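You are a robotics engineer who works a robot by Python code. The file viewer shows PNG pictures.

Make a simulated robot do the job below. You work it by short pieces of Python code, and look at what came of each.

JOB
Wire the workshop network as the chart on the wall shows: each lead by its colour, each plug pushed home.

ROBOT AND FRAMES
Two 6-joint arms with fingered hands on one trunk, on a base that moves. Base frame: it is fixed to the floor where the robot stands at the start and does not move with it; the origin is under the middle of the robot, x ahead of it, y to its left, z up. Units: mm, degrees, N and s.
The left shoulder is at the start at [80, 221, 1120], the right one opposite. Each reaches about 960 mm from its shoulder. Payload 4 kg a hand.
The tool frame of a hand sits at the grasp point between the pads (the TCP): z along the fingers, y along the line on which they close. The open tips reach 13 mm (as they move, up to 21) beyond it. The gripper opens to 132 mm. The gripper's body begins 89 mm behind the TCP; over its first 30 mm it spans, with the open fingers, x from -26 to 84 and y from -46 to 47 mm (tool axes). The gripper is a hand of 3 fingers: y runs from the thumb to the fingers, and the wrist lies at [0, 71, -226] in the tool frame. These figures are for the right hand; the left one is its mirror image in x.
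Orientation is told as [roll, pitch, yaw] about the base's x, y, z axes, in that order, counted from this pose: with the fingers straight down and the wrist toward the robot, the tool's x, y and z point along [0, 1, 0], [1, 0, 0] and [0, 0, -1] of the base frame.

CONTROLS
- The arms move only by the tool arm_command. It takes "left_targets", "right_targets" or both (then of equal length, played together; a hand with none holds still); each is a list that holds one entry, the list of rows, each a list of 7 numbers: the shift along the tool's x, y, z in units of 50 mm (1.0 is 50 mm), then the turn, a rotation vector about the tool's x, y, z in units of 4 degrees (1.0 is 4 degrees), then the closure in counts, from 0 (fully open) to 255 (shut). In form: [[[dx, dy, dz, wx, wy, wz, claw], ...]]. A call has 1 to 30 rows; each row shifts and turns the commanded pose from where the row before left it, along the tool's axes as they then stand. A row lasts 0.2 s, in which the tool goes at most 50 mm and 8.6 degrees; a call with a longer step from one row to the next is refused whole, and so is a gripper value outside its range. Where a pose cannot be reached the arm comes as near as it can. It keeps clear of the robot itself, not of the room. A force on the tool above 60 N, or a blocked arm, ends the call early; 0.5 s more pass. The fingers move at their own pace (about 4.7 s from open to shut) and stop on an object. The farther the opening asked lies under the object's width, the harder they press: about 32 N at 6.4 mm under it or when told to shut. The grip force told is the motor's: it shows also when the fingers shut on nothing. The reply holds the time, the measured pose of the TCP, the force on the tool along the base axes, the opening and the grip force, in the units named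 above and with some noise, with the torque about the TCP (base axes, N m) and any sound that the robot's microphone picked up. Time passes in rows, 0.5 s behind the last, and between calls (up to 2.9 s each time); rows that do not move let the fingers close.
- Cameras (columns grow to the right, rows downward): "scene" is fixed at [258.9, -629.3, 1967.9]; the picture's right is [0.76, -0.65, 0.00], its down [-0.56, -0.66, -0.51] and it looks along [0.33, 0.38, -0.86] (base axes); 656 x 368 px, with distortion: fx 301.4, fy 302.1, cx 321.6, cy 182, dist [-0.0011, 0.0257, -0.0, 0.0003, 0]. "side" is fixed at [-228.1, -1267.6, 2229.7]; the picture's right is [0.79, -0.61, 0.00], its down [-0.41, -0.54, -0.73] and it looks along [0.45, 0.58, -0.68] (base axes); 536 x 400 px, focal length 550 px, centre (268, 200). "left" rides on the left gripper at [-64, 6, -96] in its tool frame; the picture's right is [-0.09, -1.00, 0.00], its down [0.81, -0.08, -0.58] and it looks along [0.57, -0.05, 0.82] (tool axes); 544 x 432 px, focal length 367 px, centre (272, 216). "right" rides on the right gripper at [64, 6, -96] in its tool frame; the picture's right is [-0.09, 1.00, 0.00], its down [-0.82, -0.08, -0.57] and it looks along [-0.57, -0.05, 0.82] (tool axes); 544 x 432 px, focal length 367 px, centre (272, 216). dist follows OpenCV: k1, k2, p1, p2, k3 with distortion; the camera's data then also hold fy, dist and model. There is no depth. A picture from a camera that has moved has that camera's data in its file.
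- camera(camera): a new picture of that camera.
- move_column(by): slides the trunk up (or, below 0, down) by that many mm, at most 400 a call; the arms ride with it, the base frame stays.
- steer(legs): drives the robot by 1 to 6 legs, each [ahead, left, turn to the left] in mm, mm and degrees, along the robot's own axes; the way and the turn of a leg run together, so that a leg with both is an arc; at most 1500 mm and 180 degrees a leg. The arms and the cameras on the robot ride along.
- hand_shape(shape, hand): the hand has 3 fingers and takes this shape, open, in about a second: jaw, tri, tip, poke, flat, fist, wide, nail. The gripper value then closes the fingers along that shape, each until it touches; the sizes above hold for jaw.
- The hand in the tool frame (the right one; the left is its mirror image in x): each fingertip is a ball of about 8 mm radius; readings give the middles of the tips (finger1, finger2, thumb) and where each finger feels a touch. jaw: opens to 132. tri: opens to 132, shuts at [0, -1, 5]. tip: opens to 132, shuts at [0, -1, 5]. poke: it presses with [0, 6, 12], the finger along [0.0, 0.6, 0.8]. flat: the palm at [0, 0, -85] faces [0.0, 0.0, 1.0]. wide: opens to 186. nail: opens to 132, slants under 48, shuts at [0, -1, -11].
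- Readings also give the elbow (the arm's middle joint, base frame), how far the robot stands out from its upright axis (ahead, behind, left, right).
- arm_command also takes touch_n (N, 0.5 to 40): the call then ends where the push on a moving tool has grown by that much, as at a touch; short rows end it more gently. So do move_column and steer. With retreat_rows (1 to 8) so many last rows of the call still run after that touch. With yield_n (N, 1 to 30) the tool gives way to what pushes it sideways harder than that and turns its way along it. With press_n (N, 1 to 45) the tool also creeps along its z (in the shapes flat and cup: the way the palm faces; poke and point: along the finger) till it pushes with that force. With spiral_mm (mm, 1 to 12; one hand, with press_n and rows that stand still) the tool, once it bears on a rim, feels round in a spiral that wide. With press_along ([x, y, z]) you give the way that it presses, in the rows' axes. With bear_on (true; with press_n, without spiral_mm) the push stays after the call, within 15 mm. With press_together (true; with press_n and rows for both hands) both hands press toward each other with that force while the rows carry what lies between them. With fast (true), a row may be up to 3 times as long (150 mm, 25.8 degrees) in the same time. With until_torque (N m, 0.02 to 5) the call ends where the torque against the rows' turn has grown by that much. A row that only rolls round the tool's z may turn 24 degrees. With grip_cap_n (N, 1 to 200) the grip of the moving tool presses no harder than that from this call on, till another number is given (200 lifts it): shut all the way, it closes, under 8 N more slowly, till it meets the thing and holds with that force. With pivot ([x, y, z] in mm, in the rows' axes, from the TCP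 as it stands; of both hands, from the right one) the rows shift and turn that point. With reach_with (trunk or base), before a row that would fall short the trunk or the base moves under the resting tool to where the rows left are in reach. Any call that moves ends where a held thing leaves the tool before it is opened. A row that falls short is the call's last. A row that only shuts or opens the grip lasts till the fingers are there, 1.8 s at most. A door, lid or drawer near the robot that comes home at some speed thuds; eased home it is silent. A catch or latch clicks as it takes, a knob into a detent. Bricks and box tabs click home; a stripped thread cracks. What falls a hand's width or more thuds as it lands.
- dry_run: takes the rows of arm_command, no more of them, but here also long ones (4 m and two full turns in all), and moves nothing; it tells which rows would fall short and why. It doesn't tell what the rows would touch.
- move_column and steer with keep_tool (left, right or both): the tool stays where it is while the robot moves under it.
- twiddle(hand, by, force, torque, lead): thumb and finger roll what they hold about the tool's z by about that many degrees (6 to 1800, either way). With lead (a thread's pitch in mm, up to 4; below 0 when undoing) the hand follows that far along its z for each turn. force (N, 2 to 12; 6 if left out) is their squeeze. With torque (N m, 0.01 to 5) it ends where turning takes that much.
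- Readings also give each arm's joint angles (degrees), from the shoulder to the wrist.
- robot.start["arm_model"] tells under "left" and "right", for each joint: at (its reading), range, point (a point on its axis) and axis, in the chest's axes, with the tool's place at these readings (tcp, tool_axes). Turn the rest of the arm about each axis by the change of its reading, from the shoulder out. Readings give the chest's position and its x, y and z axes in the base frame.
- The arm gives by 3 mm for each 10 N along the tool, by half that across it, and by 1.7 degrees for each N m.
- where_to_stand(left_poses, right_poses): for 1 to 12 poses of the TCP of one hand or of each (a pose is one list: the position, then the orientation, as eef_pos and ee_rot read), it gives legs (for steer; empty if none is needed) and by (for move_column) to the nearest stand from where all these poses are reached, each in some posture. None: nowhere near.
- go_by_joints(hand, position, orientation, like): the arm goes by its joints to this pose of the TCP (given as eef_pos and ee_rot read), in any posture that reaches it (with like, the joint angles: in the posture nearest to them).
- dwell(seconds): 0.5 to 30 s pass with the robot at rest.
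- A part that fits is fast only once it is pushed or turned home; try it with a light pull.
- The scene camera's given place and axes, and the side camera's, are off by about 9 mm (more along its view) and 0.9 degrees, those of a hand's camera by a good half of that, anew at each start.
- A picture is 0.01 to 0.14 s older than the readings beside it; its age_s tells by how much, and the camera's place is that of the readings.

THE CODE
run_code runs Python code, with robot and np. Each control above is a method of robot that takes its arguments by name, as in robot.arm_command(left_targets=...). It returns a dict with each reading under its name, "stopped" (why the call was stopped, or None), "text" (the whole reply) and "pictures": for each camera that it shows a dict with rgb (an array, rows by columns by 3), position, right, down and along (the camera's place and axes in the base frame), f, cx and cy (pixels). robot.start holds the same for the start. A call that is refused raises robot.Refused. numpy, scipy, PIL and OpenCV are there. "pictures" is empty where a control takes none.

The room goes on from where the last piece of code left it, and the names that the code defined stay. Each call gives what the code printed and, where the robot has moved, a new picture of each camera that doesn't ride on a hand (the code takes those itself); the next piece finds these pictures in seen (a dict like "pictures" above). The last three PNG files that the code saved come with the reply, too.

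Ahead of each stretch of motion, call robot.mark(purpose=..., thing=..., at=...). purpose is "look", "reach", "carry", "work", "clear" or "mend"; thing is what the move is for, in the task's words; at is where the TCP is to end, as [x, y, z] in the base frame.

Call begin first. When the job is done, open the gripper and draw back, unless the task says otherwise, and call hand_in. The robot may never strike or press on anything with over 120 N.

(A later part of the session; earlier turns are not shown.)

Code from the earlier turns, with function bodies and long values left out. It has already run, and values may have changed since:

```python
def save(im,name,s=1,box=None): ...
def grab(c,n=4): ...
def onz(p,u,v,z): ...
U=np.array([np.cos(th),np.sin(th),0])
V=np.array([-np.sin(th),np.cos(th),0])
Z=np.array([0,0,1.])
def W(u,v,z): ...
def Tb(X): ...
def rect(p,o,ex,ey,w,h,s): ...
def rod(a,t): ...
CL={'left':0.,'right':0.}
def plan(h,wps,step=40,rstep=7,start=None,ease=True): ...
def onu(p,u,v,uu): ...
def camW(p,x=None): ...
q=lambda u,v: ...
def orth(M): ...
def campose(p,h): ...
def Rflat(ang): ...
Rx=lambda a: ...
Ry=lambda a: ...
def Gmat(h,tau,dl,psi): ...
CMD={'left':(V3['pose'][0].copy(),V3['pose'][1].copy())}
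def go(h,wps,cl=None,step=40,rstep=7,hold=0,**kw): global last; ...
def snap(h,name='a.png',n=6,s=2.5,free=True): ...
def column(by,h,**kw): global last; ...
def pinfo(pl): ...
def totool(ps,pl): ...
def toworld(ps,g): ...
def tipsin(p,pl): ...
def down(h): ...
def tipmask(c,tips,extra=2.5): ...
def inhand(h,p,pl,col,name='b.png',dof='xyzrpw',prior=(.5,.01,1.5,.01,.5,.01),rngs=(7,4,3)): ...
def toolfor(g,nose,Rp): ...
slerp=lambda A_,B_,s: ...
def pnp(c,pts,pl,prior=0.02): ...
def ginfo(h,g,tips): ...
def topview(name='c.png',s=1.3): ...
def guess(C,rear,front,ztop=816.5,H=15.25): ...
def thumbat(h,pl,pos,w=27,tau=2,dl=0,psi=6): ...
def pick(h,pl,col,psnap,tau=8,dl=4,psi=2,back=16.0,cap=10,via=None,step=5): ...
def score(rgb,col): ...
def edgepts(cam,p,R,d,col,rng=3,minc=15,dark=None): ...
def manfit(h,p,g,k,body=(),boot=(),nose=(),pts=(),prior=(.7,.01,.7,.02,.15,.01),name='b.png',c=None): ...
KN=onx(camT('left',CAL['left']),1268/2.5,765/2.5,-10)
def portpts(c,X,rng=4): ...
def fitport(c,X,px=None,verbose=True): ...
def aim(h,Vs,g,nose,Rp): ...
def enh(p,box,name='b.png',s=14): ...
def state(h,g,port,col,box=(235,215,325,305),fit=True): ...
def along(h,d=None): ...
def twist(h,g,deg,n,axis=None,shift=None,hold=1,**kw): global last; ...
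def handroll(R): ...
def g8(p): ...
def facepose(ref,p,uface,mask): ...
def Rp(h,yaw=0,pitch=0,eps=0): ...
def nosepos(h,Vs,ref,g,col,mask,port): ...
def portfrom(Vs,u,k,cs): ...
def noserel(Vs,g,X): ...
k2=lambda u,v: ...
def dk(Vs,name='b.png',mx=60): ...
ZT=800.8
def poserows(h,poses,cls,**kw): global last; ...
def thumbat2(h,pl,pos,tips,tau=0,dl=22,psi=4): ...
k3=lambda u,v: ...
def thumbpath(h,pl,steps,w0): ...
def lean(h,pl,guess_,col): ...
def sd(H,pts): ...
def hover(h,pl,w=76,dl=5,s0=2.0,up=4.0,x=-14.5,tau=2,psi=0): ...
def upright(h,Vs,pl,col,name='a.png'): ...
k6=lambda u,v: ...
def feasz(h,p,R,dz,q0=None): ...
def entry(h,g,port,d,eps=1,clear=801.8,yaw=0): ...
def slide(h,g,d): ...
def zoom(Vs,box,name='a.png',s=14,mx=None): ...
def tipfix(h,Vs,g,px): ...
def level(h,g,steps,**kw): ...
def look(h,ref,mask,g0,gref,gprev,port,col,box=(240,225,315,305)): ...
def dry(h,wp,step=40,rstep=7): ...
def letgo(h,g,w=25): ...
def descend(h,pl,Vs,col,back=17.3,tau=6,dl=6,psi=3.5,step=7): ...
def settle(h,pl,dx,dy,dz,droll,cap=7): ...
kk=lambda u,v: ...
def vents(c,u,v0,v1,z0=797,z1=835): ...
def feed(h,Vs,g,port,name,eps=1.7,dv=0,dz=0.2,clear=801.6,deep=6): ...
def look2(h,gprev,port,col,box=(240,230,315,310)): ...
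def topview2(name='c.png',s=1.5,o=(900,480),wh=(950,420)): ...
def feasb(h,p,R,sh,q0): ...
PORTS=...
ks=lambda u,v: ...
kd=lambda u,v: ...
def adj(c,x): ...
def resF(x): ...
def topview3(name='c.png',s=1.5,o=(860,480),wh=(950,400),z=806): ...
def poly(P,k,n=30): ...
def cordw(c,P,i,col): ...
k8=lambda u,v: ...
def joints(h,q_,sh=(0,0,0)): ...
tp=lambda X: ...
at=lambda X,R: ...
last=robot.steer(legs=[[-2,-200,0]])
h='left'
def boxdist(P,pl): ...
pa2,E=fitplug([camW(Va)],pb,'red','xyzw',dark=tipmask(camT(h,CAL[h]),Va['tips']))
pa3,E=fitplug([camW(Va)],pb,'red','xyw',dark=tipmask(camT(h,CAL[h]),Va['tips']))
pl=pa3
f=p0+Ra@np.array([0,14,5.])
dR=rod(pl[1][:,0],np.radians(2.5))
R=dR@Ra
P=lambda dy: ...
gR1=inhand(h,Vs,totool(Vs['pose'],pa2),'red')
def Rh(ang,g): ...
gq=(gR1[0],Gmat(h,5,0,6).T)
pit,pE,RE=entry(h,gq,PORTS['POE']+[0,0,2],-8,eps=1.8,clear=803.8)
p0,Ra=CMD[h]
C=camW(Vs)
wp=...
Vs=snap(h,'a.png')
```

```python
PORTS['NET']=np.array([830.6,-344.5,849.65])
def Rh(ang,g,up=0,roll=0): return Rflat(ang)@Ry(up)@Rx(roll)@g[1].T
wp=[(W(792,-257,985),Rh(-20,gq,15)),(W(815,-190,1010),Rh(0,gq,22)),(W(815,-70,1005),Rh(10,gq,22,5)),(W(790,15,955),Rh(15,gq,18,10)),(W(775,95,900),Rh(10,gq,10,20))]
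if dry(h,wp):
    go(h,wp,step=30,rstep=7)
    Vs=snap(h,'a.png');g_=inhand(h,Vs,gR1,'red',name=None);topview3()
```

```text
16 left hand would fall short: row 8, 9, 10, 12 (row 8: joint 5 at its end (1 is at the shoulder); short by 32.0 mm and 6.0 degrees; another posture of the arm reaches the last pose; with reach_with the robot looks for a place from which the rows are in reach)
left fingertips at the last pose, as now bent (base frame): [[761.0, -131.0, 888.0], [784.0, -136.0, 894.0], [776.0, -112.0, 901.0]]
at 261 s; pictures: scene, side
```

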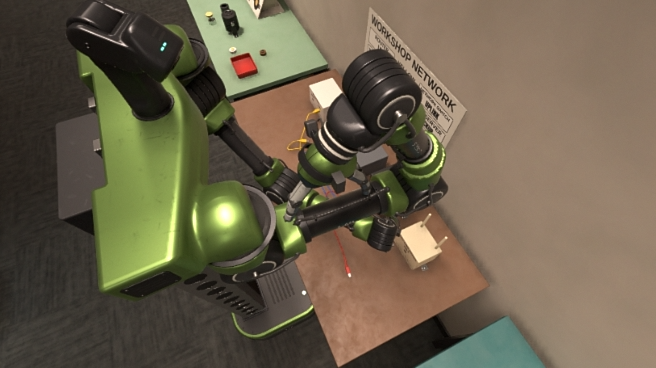

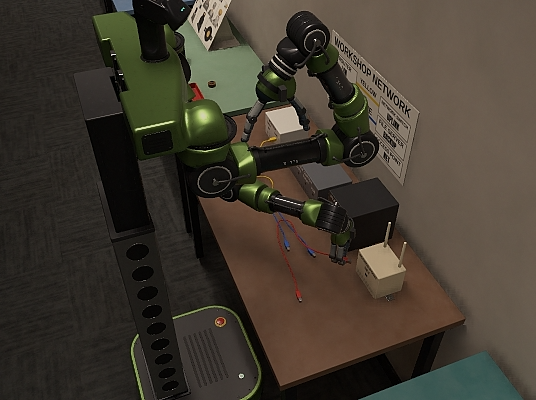

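```python
print(last[h+'_joint angles'],[j['range'] for j in robot.start['arm_model'][h]['joints']] if 'joints' in robot.start['arm_model'][h] else robot.start['arm_model'][h].keys())
for pos in [(815,-190,1010),(815,-70,1005),(790,15,955),(775,95,900)]:
    print(pos)
    for a,up,ro in [(0,22,0),(10,22,5),(0,35,0),(0,25,15),(-15,25,0),(0,35,15),(0,10,20)]:
        print('   ',a,up,ro,feasz(h,W(*pos),Rh(a,gq,up,ro),0))
print(feasz(h,pE,RE,0))
```

```text
[-54.8, 31.8, 0.0, 68.7, -40.8, -95.9, -90.9] dict_keys(['at', 'range', 'point', 'axis', 'slides', 'tcp', 'tool_axes'])
(815, -190, 1010)
    0 22 0 (array([ -49.,   27.,    0.,   88.,  -55., -115.,  -63.]), np.float64(0.065))
    10 22 5 (array([ -51.,   33.,    0.,   77.,  -58., -115.,  -55.]), np.float64(0.256))
    0 35 0 (array([ -53.,   22.,    0.,   91.,  -62., -112.,  -54.]), np.float64(0.0))
    0 25 15 (array([ -53.,   33.,    0.,   74.,  -67., -115.,  -61.]), np.float64(0.165))
    -15 25 0 (array([ -49.,   21.,    0.,   97.,  -53., -106.,  -73.]), np.float64(0.0))
    0 35 15 (array([ -55.,   30.,    0.,   76.,  -72., -115.,  -53.]), np.float64(0.107))
    0 10 20 (array([ -51.,   42.,    0.,   61.,  -64., -115.,  -70.]), np.float64(0.266))
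(815, -70, 1005)
    0 22 0 (array([ -39.,   15.,    0.,  106.,  -55., -114.,  -74.]), np.float64(0.0))
    10 22 5 (array([ -41.,   20.,    0.,   97.,  -62., -115.,  -68.]), np.float64(0.169))
    0 35 0 (array([ -43.,    9.,    0.,  109.,  -60., -106.,  -63.]), np.float64(0.0))
    0 25 15 (array([ -44.,   19.,    0.,   95.,  -70., -115.,  -72.]), np.float64(0.055))
    -15 25 0 (array([ -38.,    9.,    0.,  113.,  -50., -101.,  -82.]), np.float64(0.0))
    0 35 15 (array([ -47.,   15.,    0.,   97.,  -73., -114.,  -63.]), np.float64(0.0))
    0 10 20 (array([ -42.,   27.,    0.,   85.,  -70., -115.,  -84.]), np.float64(0.185))
(790, 15, 955)
    0 22 0 (array([ -31.,    2.,    0.,  113.,  -51., -105.,  -74.]), np.float64(0.0))
    10 22 5 (array([ -34.,    7.,    0.,  106.,  -58., -115.,  -67.]), np.float64(0.009))
    0 35 0 (array([-35.,  -4.,   0., 115., -57., -97., -61.]), np.float64(0.0))
    0 25 15 (array([ -38.,    6.,    0.,  104.,  -67., -111.,  -70.]), np.float64(0.0))
    -15 25 0 (array([-29.,  -4.,   0., 119., -46., -91., -82.]), np.float64(0.0))
    0 35 15 (array([ -41.,    2.,    0.,  105.,  -70., -107.,  -59.]), np.float64(0.0))
    0 10 20 (array([ -36.,   14.,    0.,   96.,  -68., -115.,  -84.]), np.float64(0.052))
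(775, 95, 900)
    0 22 0 (array([-21.,  -7.,   0., 114., -47., -92., -74.]), np.float64(0.0))
    10 22 5 (array([ -25.,   -3.,    0.,  108.,  -55., -104.,  -65.]), np.float64(0.0))
    0 35 0 (array([-24., -14.,   0., 115., -54., -82., -59.]), np.float64(0.0))
    0 25 15 (array([ -29.,   -4.,    0.,  106.,  -63., -100.,  -66.]), np.float64(0.0))
    -15 25 0 (array([-16., -12.,   0., 118., -41., -76., -84.]), np.float64(0.0))
    0 35 15 (array([-32.,  -8.,   0., 106., -67., -96., -54.]), np.float64(0.0))
    0 10 20 (array([ -28.,    4.,    0.,   99.,  -64., -108.,  -81.]), np.float64(0.0))
(array([  19.,   14.,    0.,   62.,   45.,  -94., -106.]), np.float64(0.0))
at 261 s; pictures: none, as the robot has not moved
```

```python
wp=[(W(790,-257,985),Rh(-25,gq,17)),(W(812,-190,1008),Rh(-8,gq,30)),(W(812,-70,1003),Rh(0,gq,32)),(W(788,15,955),Rh(6,gq,25,3)),(W(775,95,900),Rh(6,gq,14,18))]
def track(h,wp,every=3):
    rows,PP,RR=plan(h,wp,30,7,start=CMD[h]);q0=last[h+'_joint angles']
    for i,(p,R) in enumerate(zip(PP,RR)):
        q0,e=feasz(h,p,R,0,q0)
        if i%every==0 or e>0 or i==len(PP)-1: print(i,Tb(p).round(0),q0,e)
    return q0
qE=track(h,wp+[(W(775,85,885),Rh(2,gq,3,55)),(pE,RE)])
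print(Tb(np.array(joints(h,qE))).round(0))
if dry(h,wp):
    go(h,wp,step=30,rstep=7)
    Vs=snap(h,'a.png');g_=inhand(h,Vs,gR1,'red',name=None);topview3()
```

```text
0 [ 762. -298.  912.] [-55.  33.   0.  67. -40. -96. -90.] 0.0
3 [ 771. -290.  941.] [-54.  31.   0.  75. -42. -99. -87.] 0.0
6 [ 782. -272.  971.] [ -54.   28.    0.   82.  -46. -103.  -81.] 0.0
9 [ 794. -249.  990.] [ -53.   26.    0.   88.  -50. -105.  -75.] 0.0
12 [ 808. -217. 1004.] [ -52.   23.    0.   93.  -55. -107.  -67.] 0.0
15 [ 812. -178. 1008.] [ -50.   19.    0.   97.  -58. -109.  -63.] 0.0
18 [ 812. -132. 1007.] [ -47.   15.    0.  102.  -59. -109.  -64.] 0.0
21 [ 812.  -85. 1004.] [ -43.   11.    0.  107.  -59. -108.  -65.] 0.0
24 [808. -44. 995.] [ -40.    8.    0.  110.  -59. -108.  -66.] 0.0
27 [794.  -6. 969.] [ -36.    5.    0.  111.  -57. -110.  -66.] 0.0
30 [784.  35. 943.] [ -33.    3.    0.  109.  -57. -110.  -68.] 0.0
33 [777.  81. 912.] [ -28.    2.    0.  104.  -60. -109.  -73.] 0.0
36 [775.  95. 898.] [ -29.    5.    0.   96.  -66. -112.  -75.] 0.0
39 [775.  93. 892.] [ -32.   10.    0.   84.  -75. -115.  -77.] 0.007
40 [775.  91. 891.] [ -33.   12.    0.   79.  -78. -115.  -77.] 0.031
41 [775.  90. 890.] [ -34.   14.    0.   74.  -81. -115.  -77.] 0.053
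42 [775.  89. 889.] [ -35.   15.    0.   69.  -83. -115.  -77.] 0.073
43 [775.  88. 888.] [ -35.   17.    0.   65.  -86. -115.  -77.] 0.09
44 [775.  87. 887.] [ -36.   18.    0.   61.  -87. -115.  -77.] 0.104
45 [775.  86. 886.] [ -36.   19.    0.   58.  -88. -115.  -77.] 0.114
46 [775.  85. 885.] [ -36.   20.    0.   57.  -88. -115.  -76.] 0.118
47 [775.  84. 884.] [ -36.   20.    0.   57.  -88. -115.  -76.] 0.119
48 [775.  84. 883.] [ -36.   20.    0.   57.  -87. -115.  -76.] 0.119
49 [775.  83. 882.] [ -36.   20.    0.   56.  -87. -115.  -76.] 0.119
50 [775.  82. 881.] [ -36.   20.    0.   56.  -87. -115.  -76.] 0.117
51 [775.  82. 880.] [ -36.   20.    0.   57.  -86. -115.  -76.] 0.115
52 [775.  81. 879.] [ -36.   20.    0.   57.  -86. -115.  -76.] 0.112
53 [776.  81. 878.] [ -36.   20.    0.   57.  -85. -115.  -76.] 0.108
54 [776.  80. 877.] [ -36.   19.    0.   58.  -85. -115.  -76.] 0.103
55 [776.  79. 876.] [ -36.   19.    0.   59.  -84. -115.  -76.] 0.097
56 [776.  79. 875.] [ -36.   19.    0.   60.  -83. -115.  -76.] 0.091
57 [776.  78. 875.] [ -35.   19.    0.   61.  -82. -115.  -76.] 0.083
58 [777.  78. 874.] [ -35.   18.    0.   63.  -81. -115.  -77.] 0.075
59 [777.  77. 873.] [ -35.   18.    0.   64.  -80. -115.  -77.] 0.066
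60 [777.  76. 872.] [ -35.   17.    0.   66.  -79. -115.  -77.] 0.056
61 [778.  76. 871.] [ -34.   17.    0.   68.  -77. -115.  -77.] 0.046
62 [778.  75. 870.] [ -34.   16.    0.   70.  -76. -115.  -78.] 0.035
63 [778.  75. 869.] [ -33.   15.    0.   72.  -74. -115.  -78.] 0.023
64 [779.  74. 869.] [ -33.   15.    0.   74.  -72. -115.  -78.] 0.01
66 [780.  73. 867.] [ -31.   13.    0.   79.  -68. -114.  -79.] 0.0
69 [781.  72. 865.] [ -28.   11.    0.   86.  -59. -112.  -80.] 0.0
72 [783.  71. 863.] [ -23.    9.    0.   93.  -48. -109.  -81.] 0.0
75 [784.  70. 861.] [ -15.    7.    0.   98.  -33. -106.  -83.] 0.0
78 [786.  69. 860.] [  -6.    5.    0.   99.  -15. -102.  -85.] 0.0
81 [788.  68. 859.] [  5.   5.   0.  95.   6. -98. -90.] 0.0
84 [790.  68. 858.] [ 14.   8.   0.  81.  28. -95. -98.] 0.0
87 [792.  68. 858.] [  19.   14.    0.   62.   45.  -94. -106.] 0.0
[[[ 357.  141. 1517.]
  [ 357.  141. 1413.]
  [ 478.  184. 1059.]
  [ 570.  217.  996.]
  [ 782.  291.  939.]
  [ 783.  239.  893.]]

 [[  -0.   -0.    1.]
  [   0.   -1.   -0.]
  [   0.   -1.   -0.]
  [  -1.   -0.    0.]
  [   0.   -1.    1.]
  [  -0.    1.    1.]]]
16 every row is in reach
t 265.5 stop None | uvz [774.16  97.72 899.8 ] ang -2.0 tilt 17.2 roll -18.7 F [0.14 0.25 0.3 ] w 8.5 g 8.4
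   meas-cmd [ 0.3   2.16 -0.37] [-0.12 -0.46 -0.49]
fit xyzrpw [-0.19 -0.33 -0.02 -2.32 -1.6  -0.02] res 0.32 [87]
in hand: front [17.4  -2.18  7.98] psi,tau,delta [ 6.56  6.29 -0.1 ] 
tips in plug frame [[-30.7, 10.4, 1.0], [-7.6, 12.8, -1.6], [-16.2, -12.9, -1.7]]
at 265 s; pictures: scene, side, a.png, c.png
```

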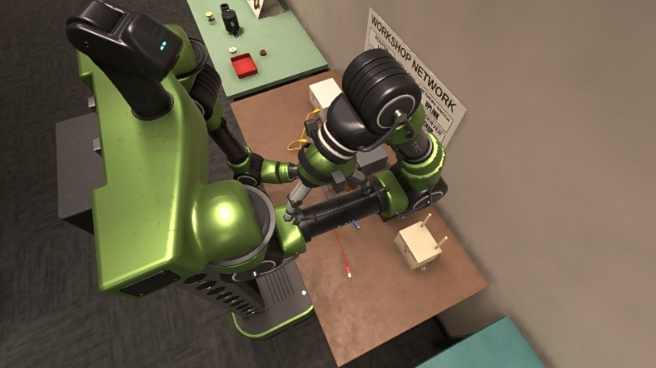

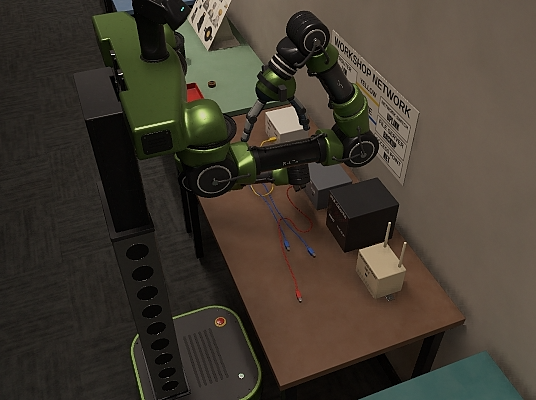

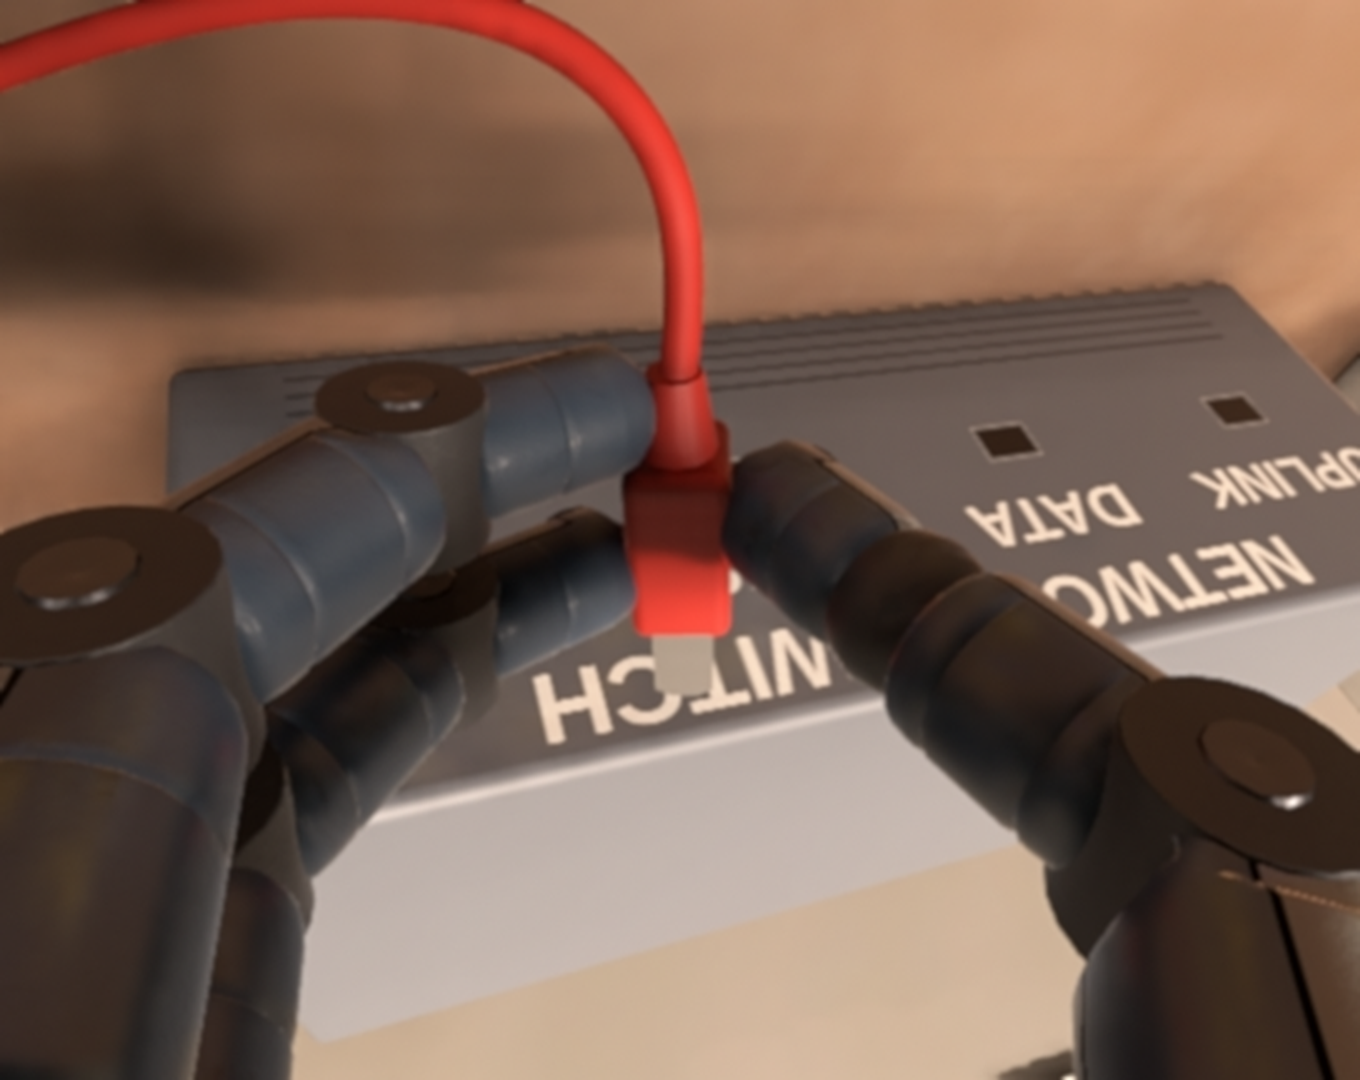

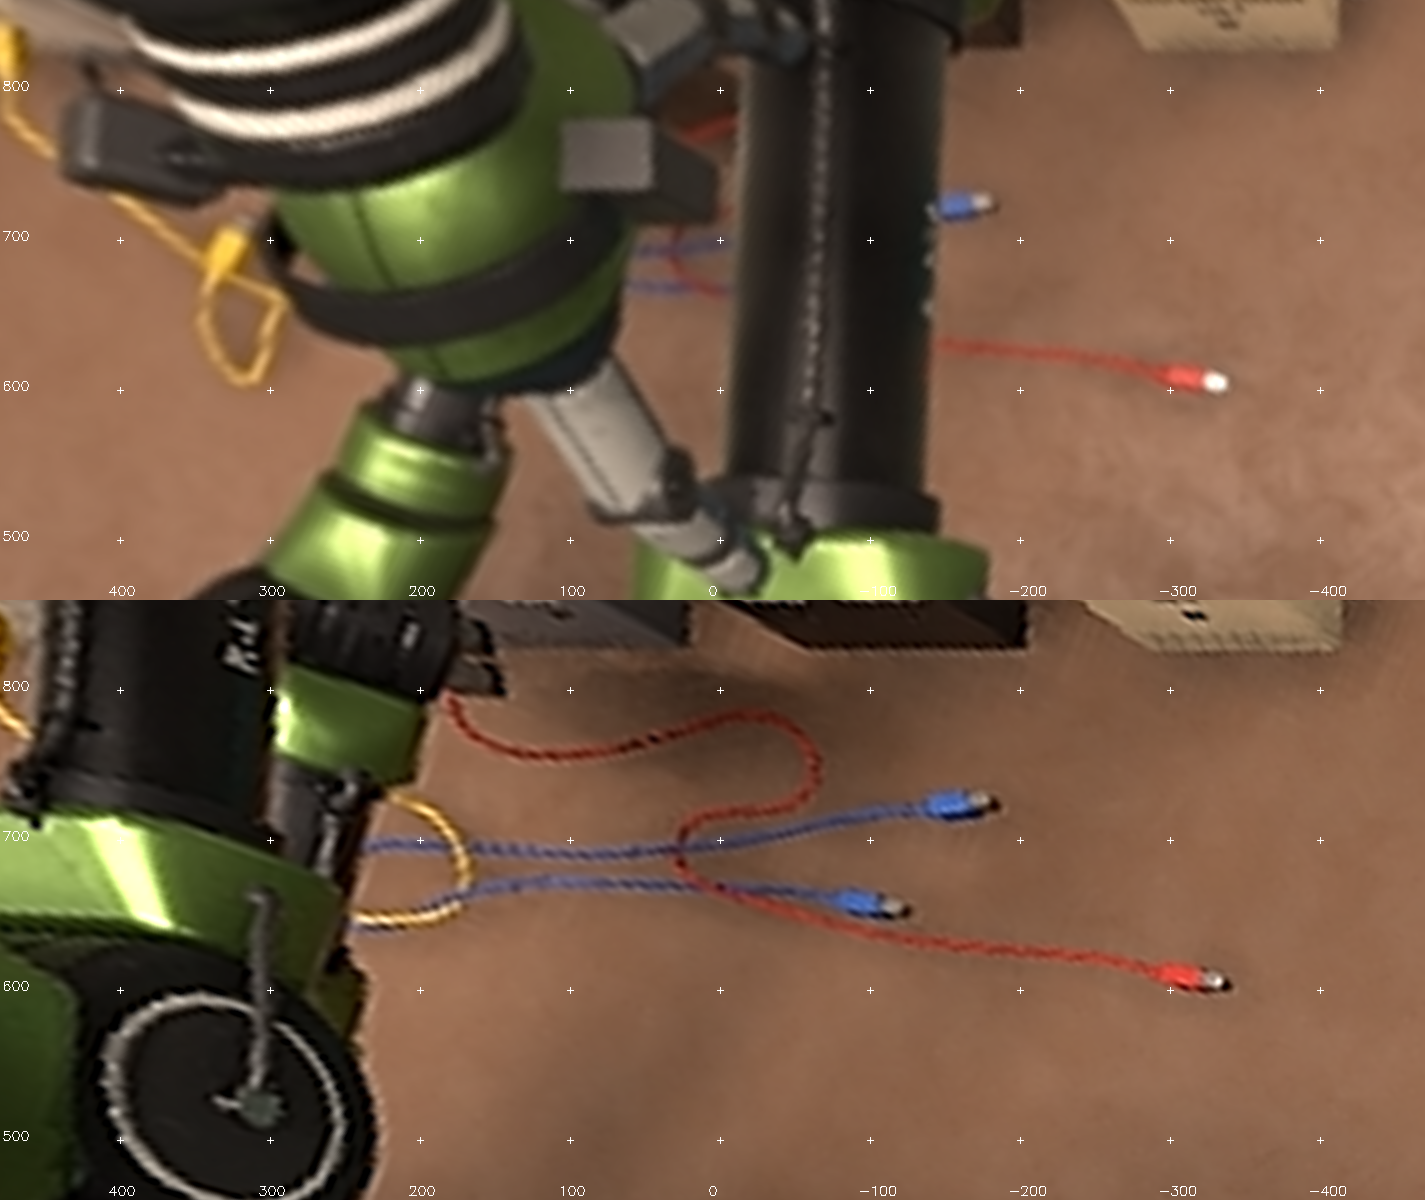

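```python
C=camW(Vs);print('switch top',onu(C,*q(600,765),830.6));fitport(C,PORTS['DATA'],px=(1007,441))
gq=(np.array([17.5,-2.1,7.9]),Gmat(h,6.3,0,6.4).T)
pit,pE,RE=entry(h,gq,PORTS['POE']+[0,0,2],-10,eps=1.8,clear=803.8);print(pit,Tb(pE))
wp=[(W(776,72,885),Rh(3,gq,6,-15)),(W(780,66,876),Rh(0,gq,-4,-60)),(pE,RE)]
if dry(h,wp):
    go(h,wp,step=30,rstep=7,grip_cap_n=10)
    Vs=snap(h,'c.png',n=12);g=inhand(h,Vs,gq,'red');noserel(Vs,g,PORTS['POE']);k=zoom(Vs,(235,230,320,320),s=12);print(last.get(h+'_touch'))
```

```text
switch top [830.6   89.96 903.96]
port [830.6  200.31 848.16] size [np.float64(12.16), np.float64(8.17)]
11.0 [789.94  67.48 857.85]
16 every row is in reach
t 269.9 stop None | uvz [793.69  68.28 857.5 ] ang 5.7 tilt -4.0 roll 85.4 F [ 0.18  0.47 -0.4 ] w 7.7 g 10.5
   meas-cmd [ 3.92  1.22 -1.29] [ 0.14 -0.34 -0.37]
fit xyzrpw [-0.25 -0.11  0.05  3.73  0.77 -0.06] res 0.11 [85]
in hand: front [17.25 -2.19  7.74] psi,tau,delta [ 6.05  5.94 -3.82] 
tips in plug frame [[-30.5, 10.6, 0.2], [-7.4, 12.7, -2.3], [-16.5, -12.3, -1.5]]
crop 226 119 7
plug front [809.61  62.19 853.49] ang 0.4 pitch -10.7 roll 84.2
nose-port [-8.21  0.74  1.43]
[[-10.8, 6.7, 6.1], [11.0, 6.3, 5.0], [1.3, -5.9, 3.7]]
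at 270 s; pictures: scene, side, c.png, b.png, a.png
```

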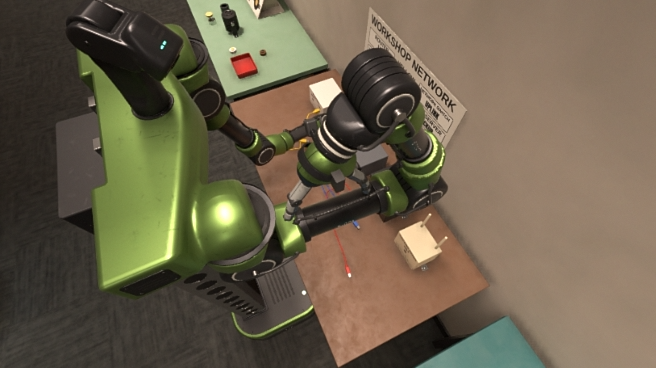

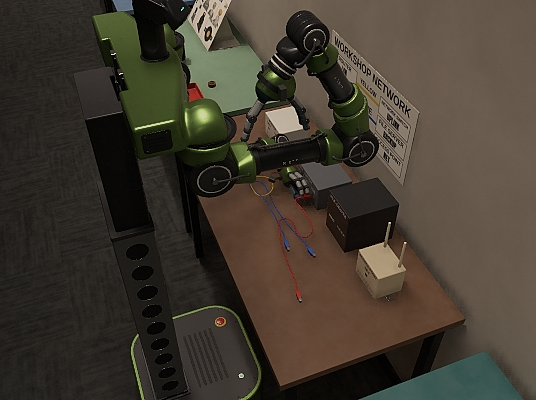

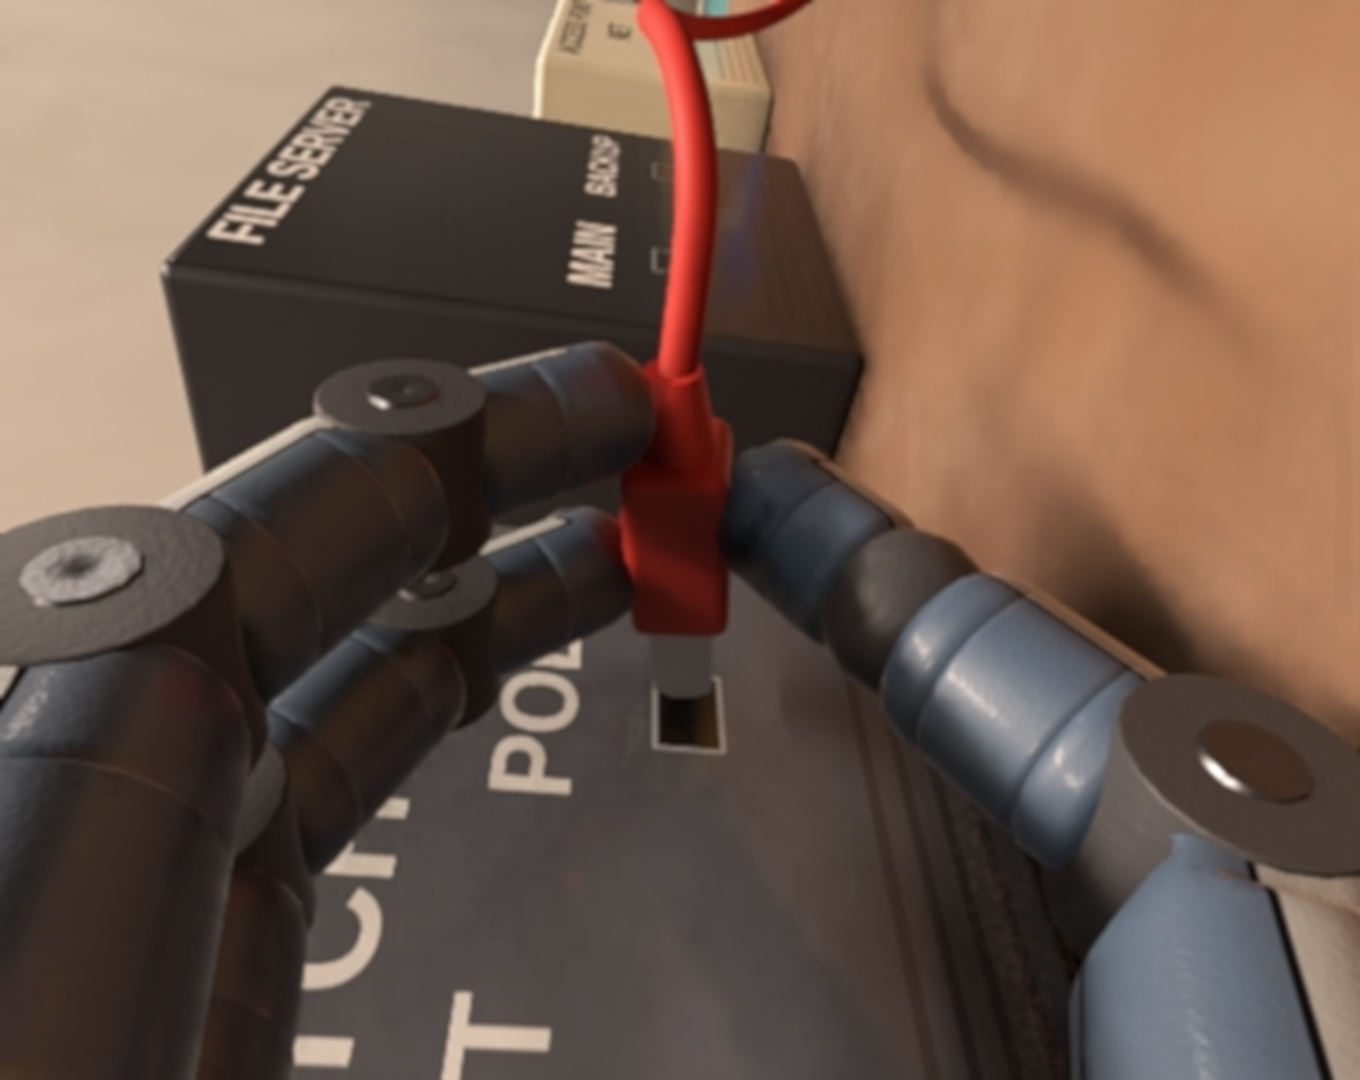

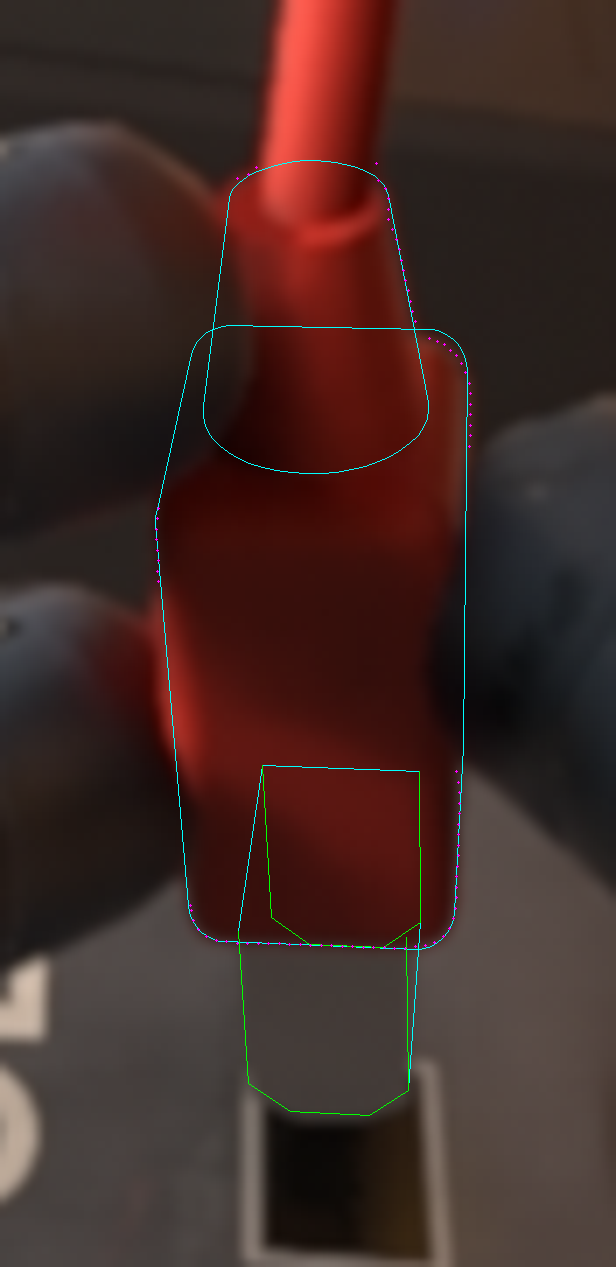

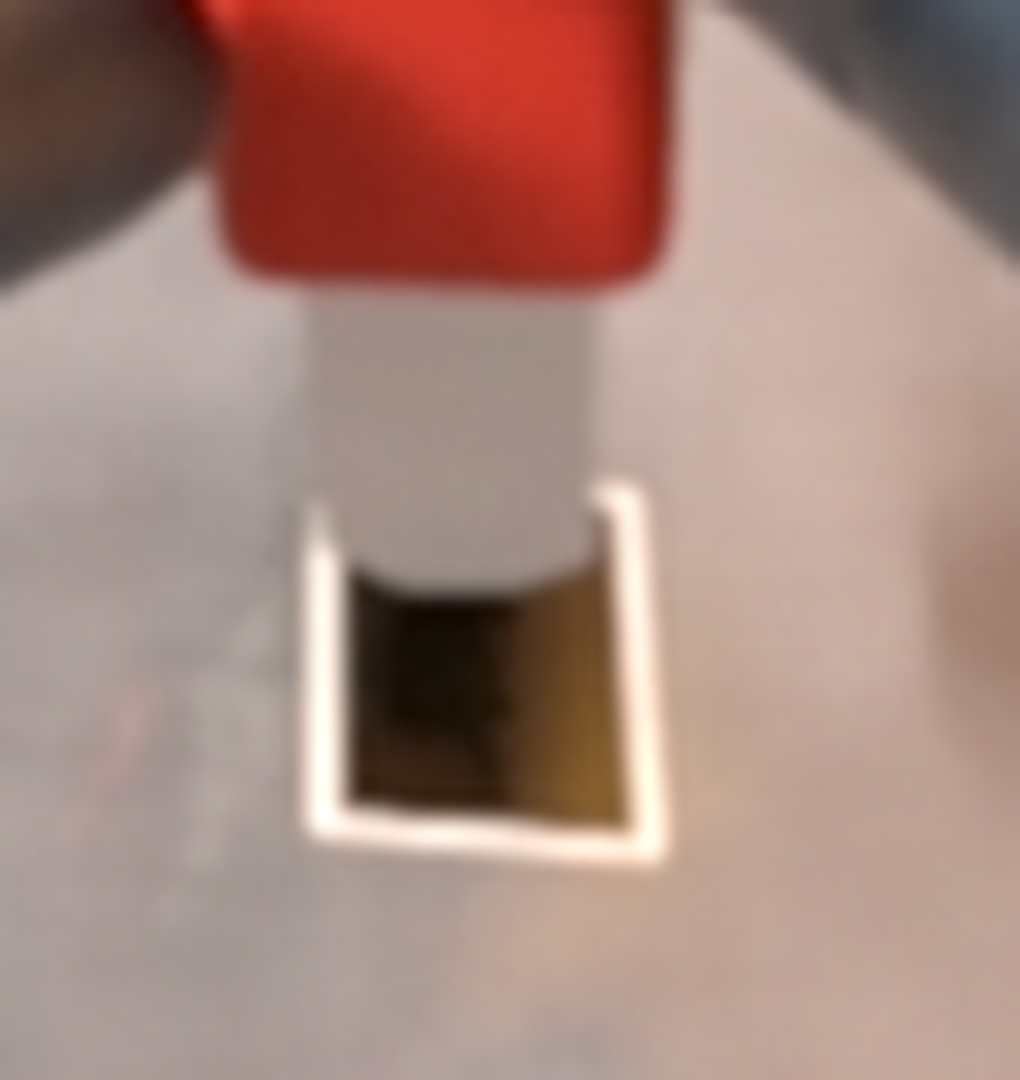

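```python
def fresh(h,name=None,n=12):
    p=grab(h,n);A=[campose(robot.camera(camera=h)['pictures'][h],h) for i in range(4)]
    p['pose']=(np.mean([a[0] for a in A],0),orth(sum(a[1] for a in A)));p['tips']=last[h+'_fingertips'];p['h']=h
    if name: save(p['rgb'],name,2.5)
    print('pose-cmd',Tb(p['pose'][0]-CMD[h][0]),'spread',np.std([a[0] for a in A],0));return p
Vs=fresh(h);g=inhand(h,Vs,gq,'red');noserel(Vs,g,PORTS['POE']);k=zoom(Vs,(235,230,320,320),s=12)
C=camW(Vs);print(vents(C,830.6,75,95),'handroll',handroll(Vs['pose'][1]),'knuckle',(Vs['pose'][0]+Vs['pose'][1]@KN)[2]-9.4,Vs['tips'])
save(rect(C,W(830.6,61.55+15,849.65+12),-V,-Z,30,24,30)*1.5,'c.png')
```

```text
pose-cmd [ 4.09  1.64 -2.23] spread [0. 0. 0.]
fit xyzrpw [-0.27 -0.11  0.03  3.68  0.77 -0.05] res 0.11 [85]
in hand: front [17.24 -2.18  7.73] psi,tau,delta [ 6.05  5.93 -3.76] 
tips in plug frame [[-30.5, 10.6, 0.2], [-7.4, 12.7, -2.3], [-16.5, -12.3, -1.5]]
crop 226 119 7
plug front [811.72  63.26 851.89] ang 0.5 pitch -10.7 roll 84.2
nose-port [-6.1   1.82 -0.18]
[801.1 806.5 811.9 816.8 822.1] handroll 87.58718422061543 knuckle 801.7326786891987 [[-11.8, 11.7, 5.8], [11.5, 11.4, 5.7], [-0.2, -12.4, 3.7]]
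at 270 s; pictures: b.png, a.png, c.png
```

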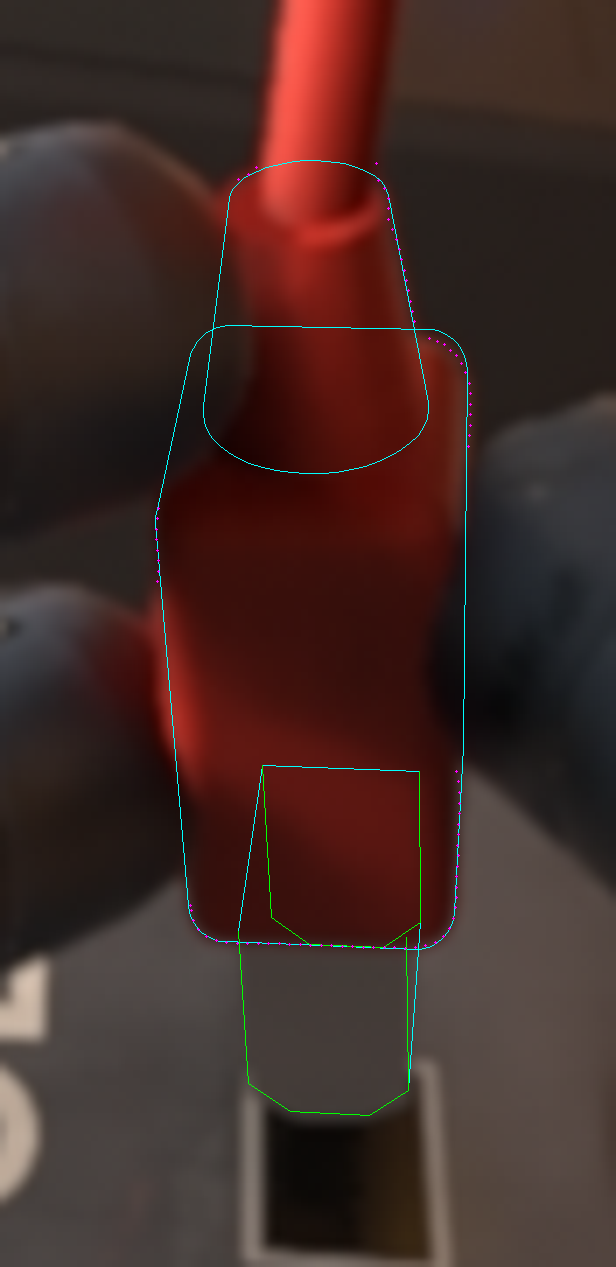

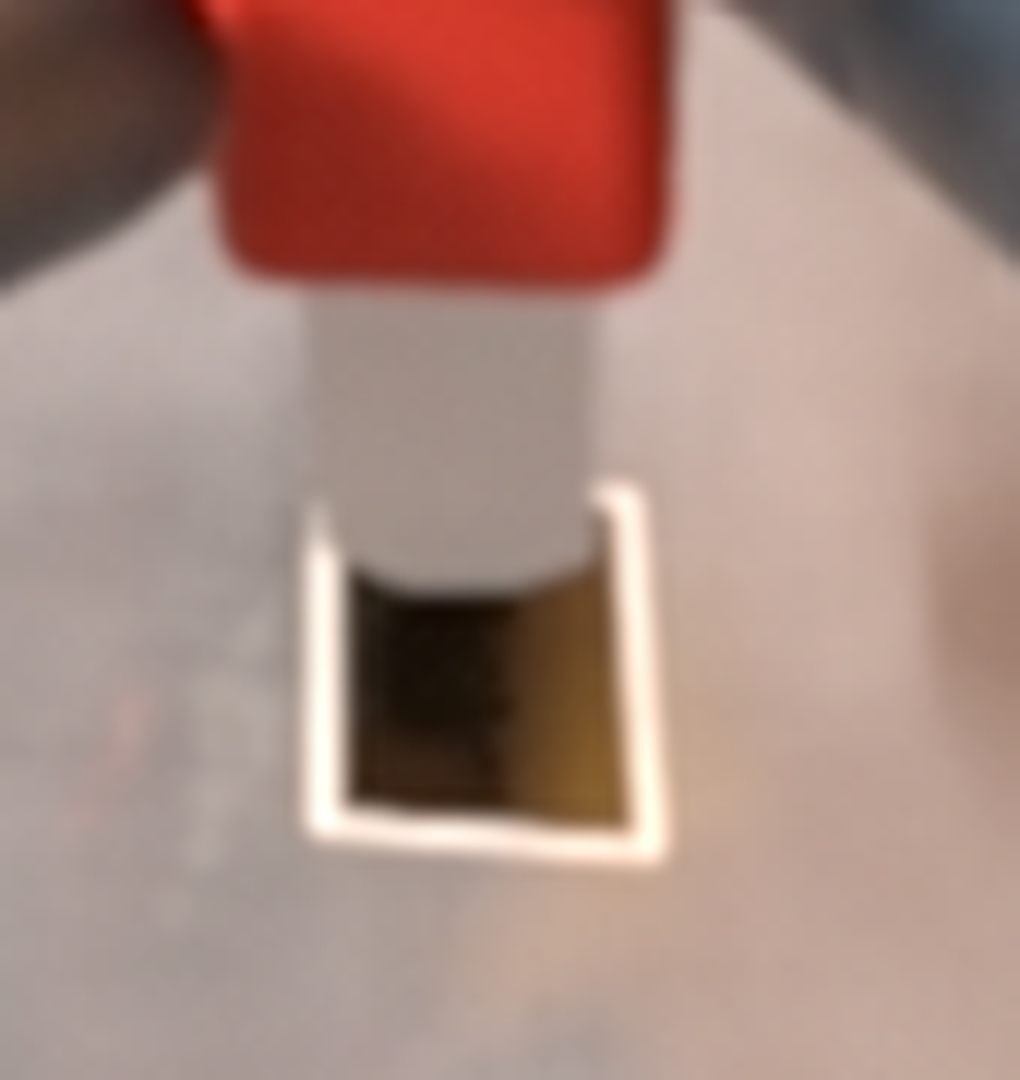

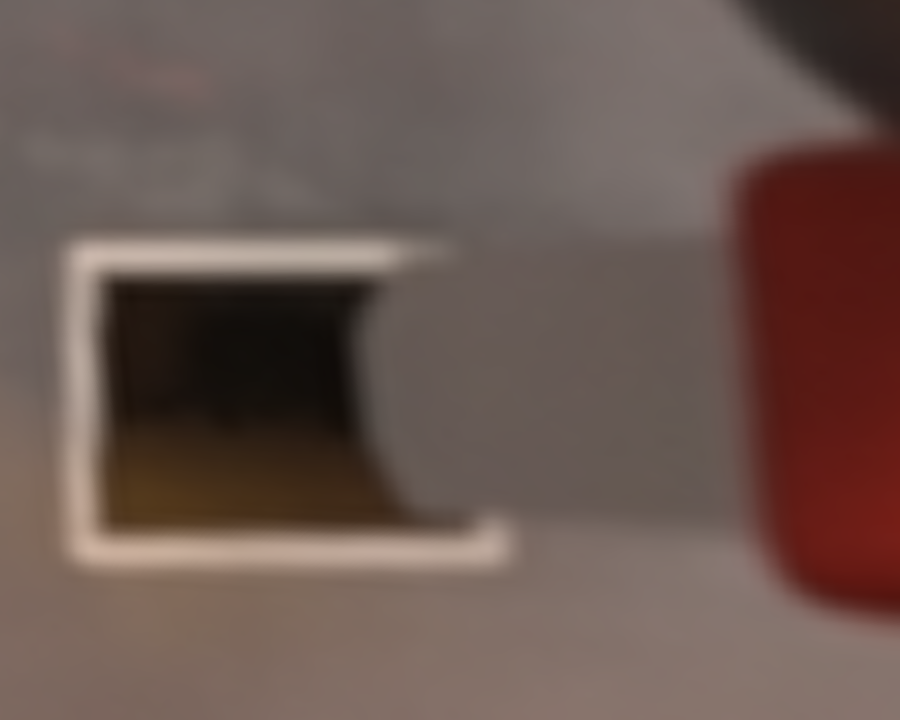

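```python
port=np.array([830.6,66.95,848.2])
for e in (1.7,2.5,3.2,4): print(e,entry(h,g,port,0,eps=e,clear=799.9)[0])
eps=3.2;pit=entry(h,g,port,0,eps=eps,clear=799.9)[0]
p,R=aim(h,Vs,g,port+[-2.5,0,0.6],Rp(h,0.7,pit,eps));p0,Ra=CMD[h];print(Tb(p-p0))
robot.mark(purpose='work',thing='red plug into switch POE',at=[float(x) for x in p+15*U])
d=Tb(p-p0)
poserows(h,[(p0+W(d[0]*f,*(d[1:]*min(1,f*1.4))),slerp(Ra,R,min(1,f*1.4))) for f in (.4,.75,1)],255,touch_n=4,grip_cap_n=6)
Vs=fresh(h);g=inhand(h,Vs,g,'red',rngs=(3,2));noserel(Vs,g,port);k=zoom(Vs,(235,230,320,320),s=12)
C=camW(Vs);print(vents(C,830.6,80,100),'handroll',handroll(Vs['pose'][1]),'knuckle',(Vs['pose'][0]+Vs['pose'][1]@KN)[2]-9.4,Vs['tips'])
save(rect(C,W(830.6,65+15,849.65+12),-V,-Z,30,24,30)*1.5,'c.png')
```

```text
1.7 13.75
2.5 13.75
3.2 13.25
4 12.25
[3.92 3.5  0.37]
t 271.0 stop None | uvz [796.73  72.18 857.6 ] ang 6.1 tilt -6.9 roll 83.1 F [ 0.11 -0.38  0.4 ] w 8.4 g 6.0
   meas-cmd [ 2.66  1.5  -0.98]
pose-cmd [ 2.44  1.81 -1.35] spread [0. 0. 0.]
fit xyzrpw [ 0.27 -0.55  0.1  -1.08 -0.52 -0.03] res 0.19 [90]
in hand: front [17.42 -2.78  7.93] psi,tau,delta [ 6.2   6.33 -2.63] 
tips in plug frame [[-30.7, 11.1, 0.4], [-7.7, 13.3, -2.2], [-16.5, -12.9, -1.9]]
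crop 228 120 7
plug front [814.02  66.72 852.04] ang 0.0 pitch -13.3 roll 88.2
nose-port [-3.93 -0.23  0.85]
[800.9 806.8 811.8 816.7 822.2] handroll 90.04703381333695 knuckle 801.3426787251215 [[-11.8, 11.7, 5.8], [11.5, 11.4, 5.7], [-0.1, -13.6, 3.6]]
at 271 s; pictures: scene, side, b.png, a.png, c.png
```

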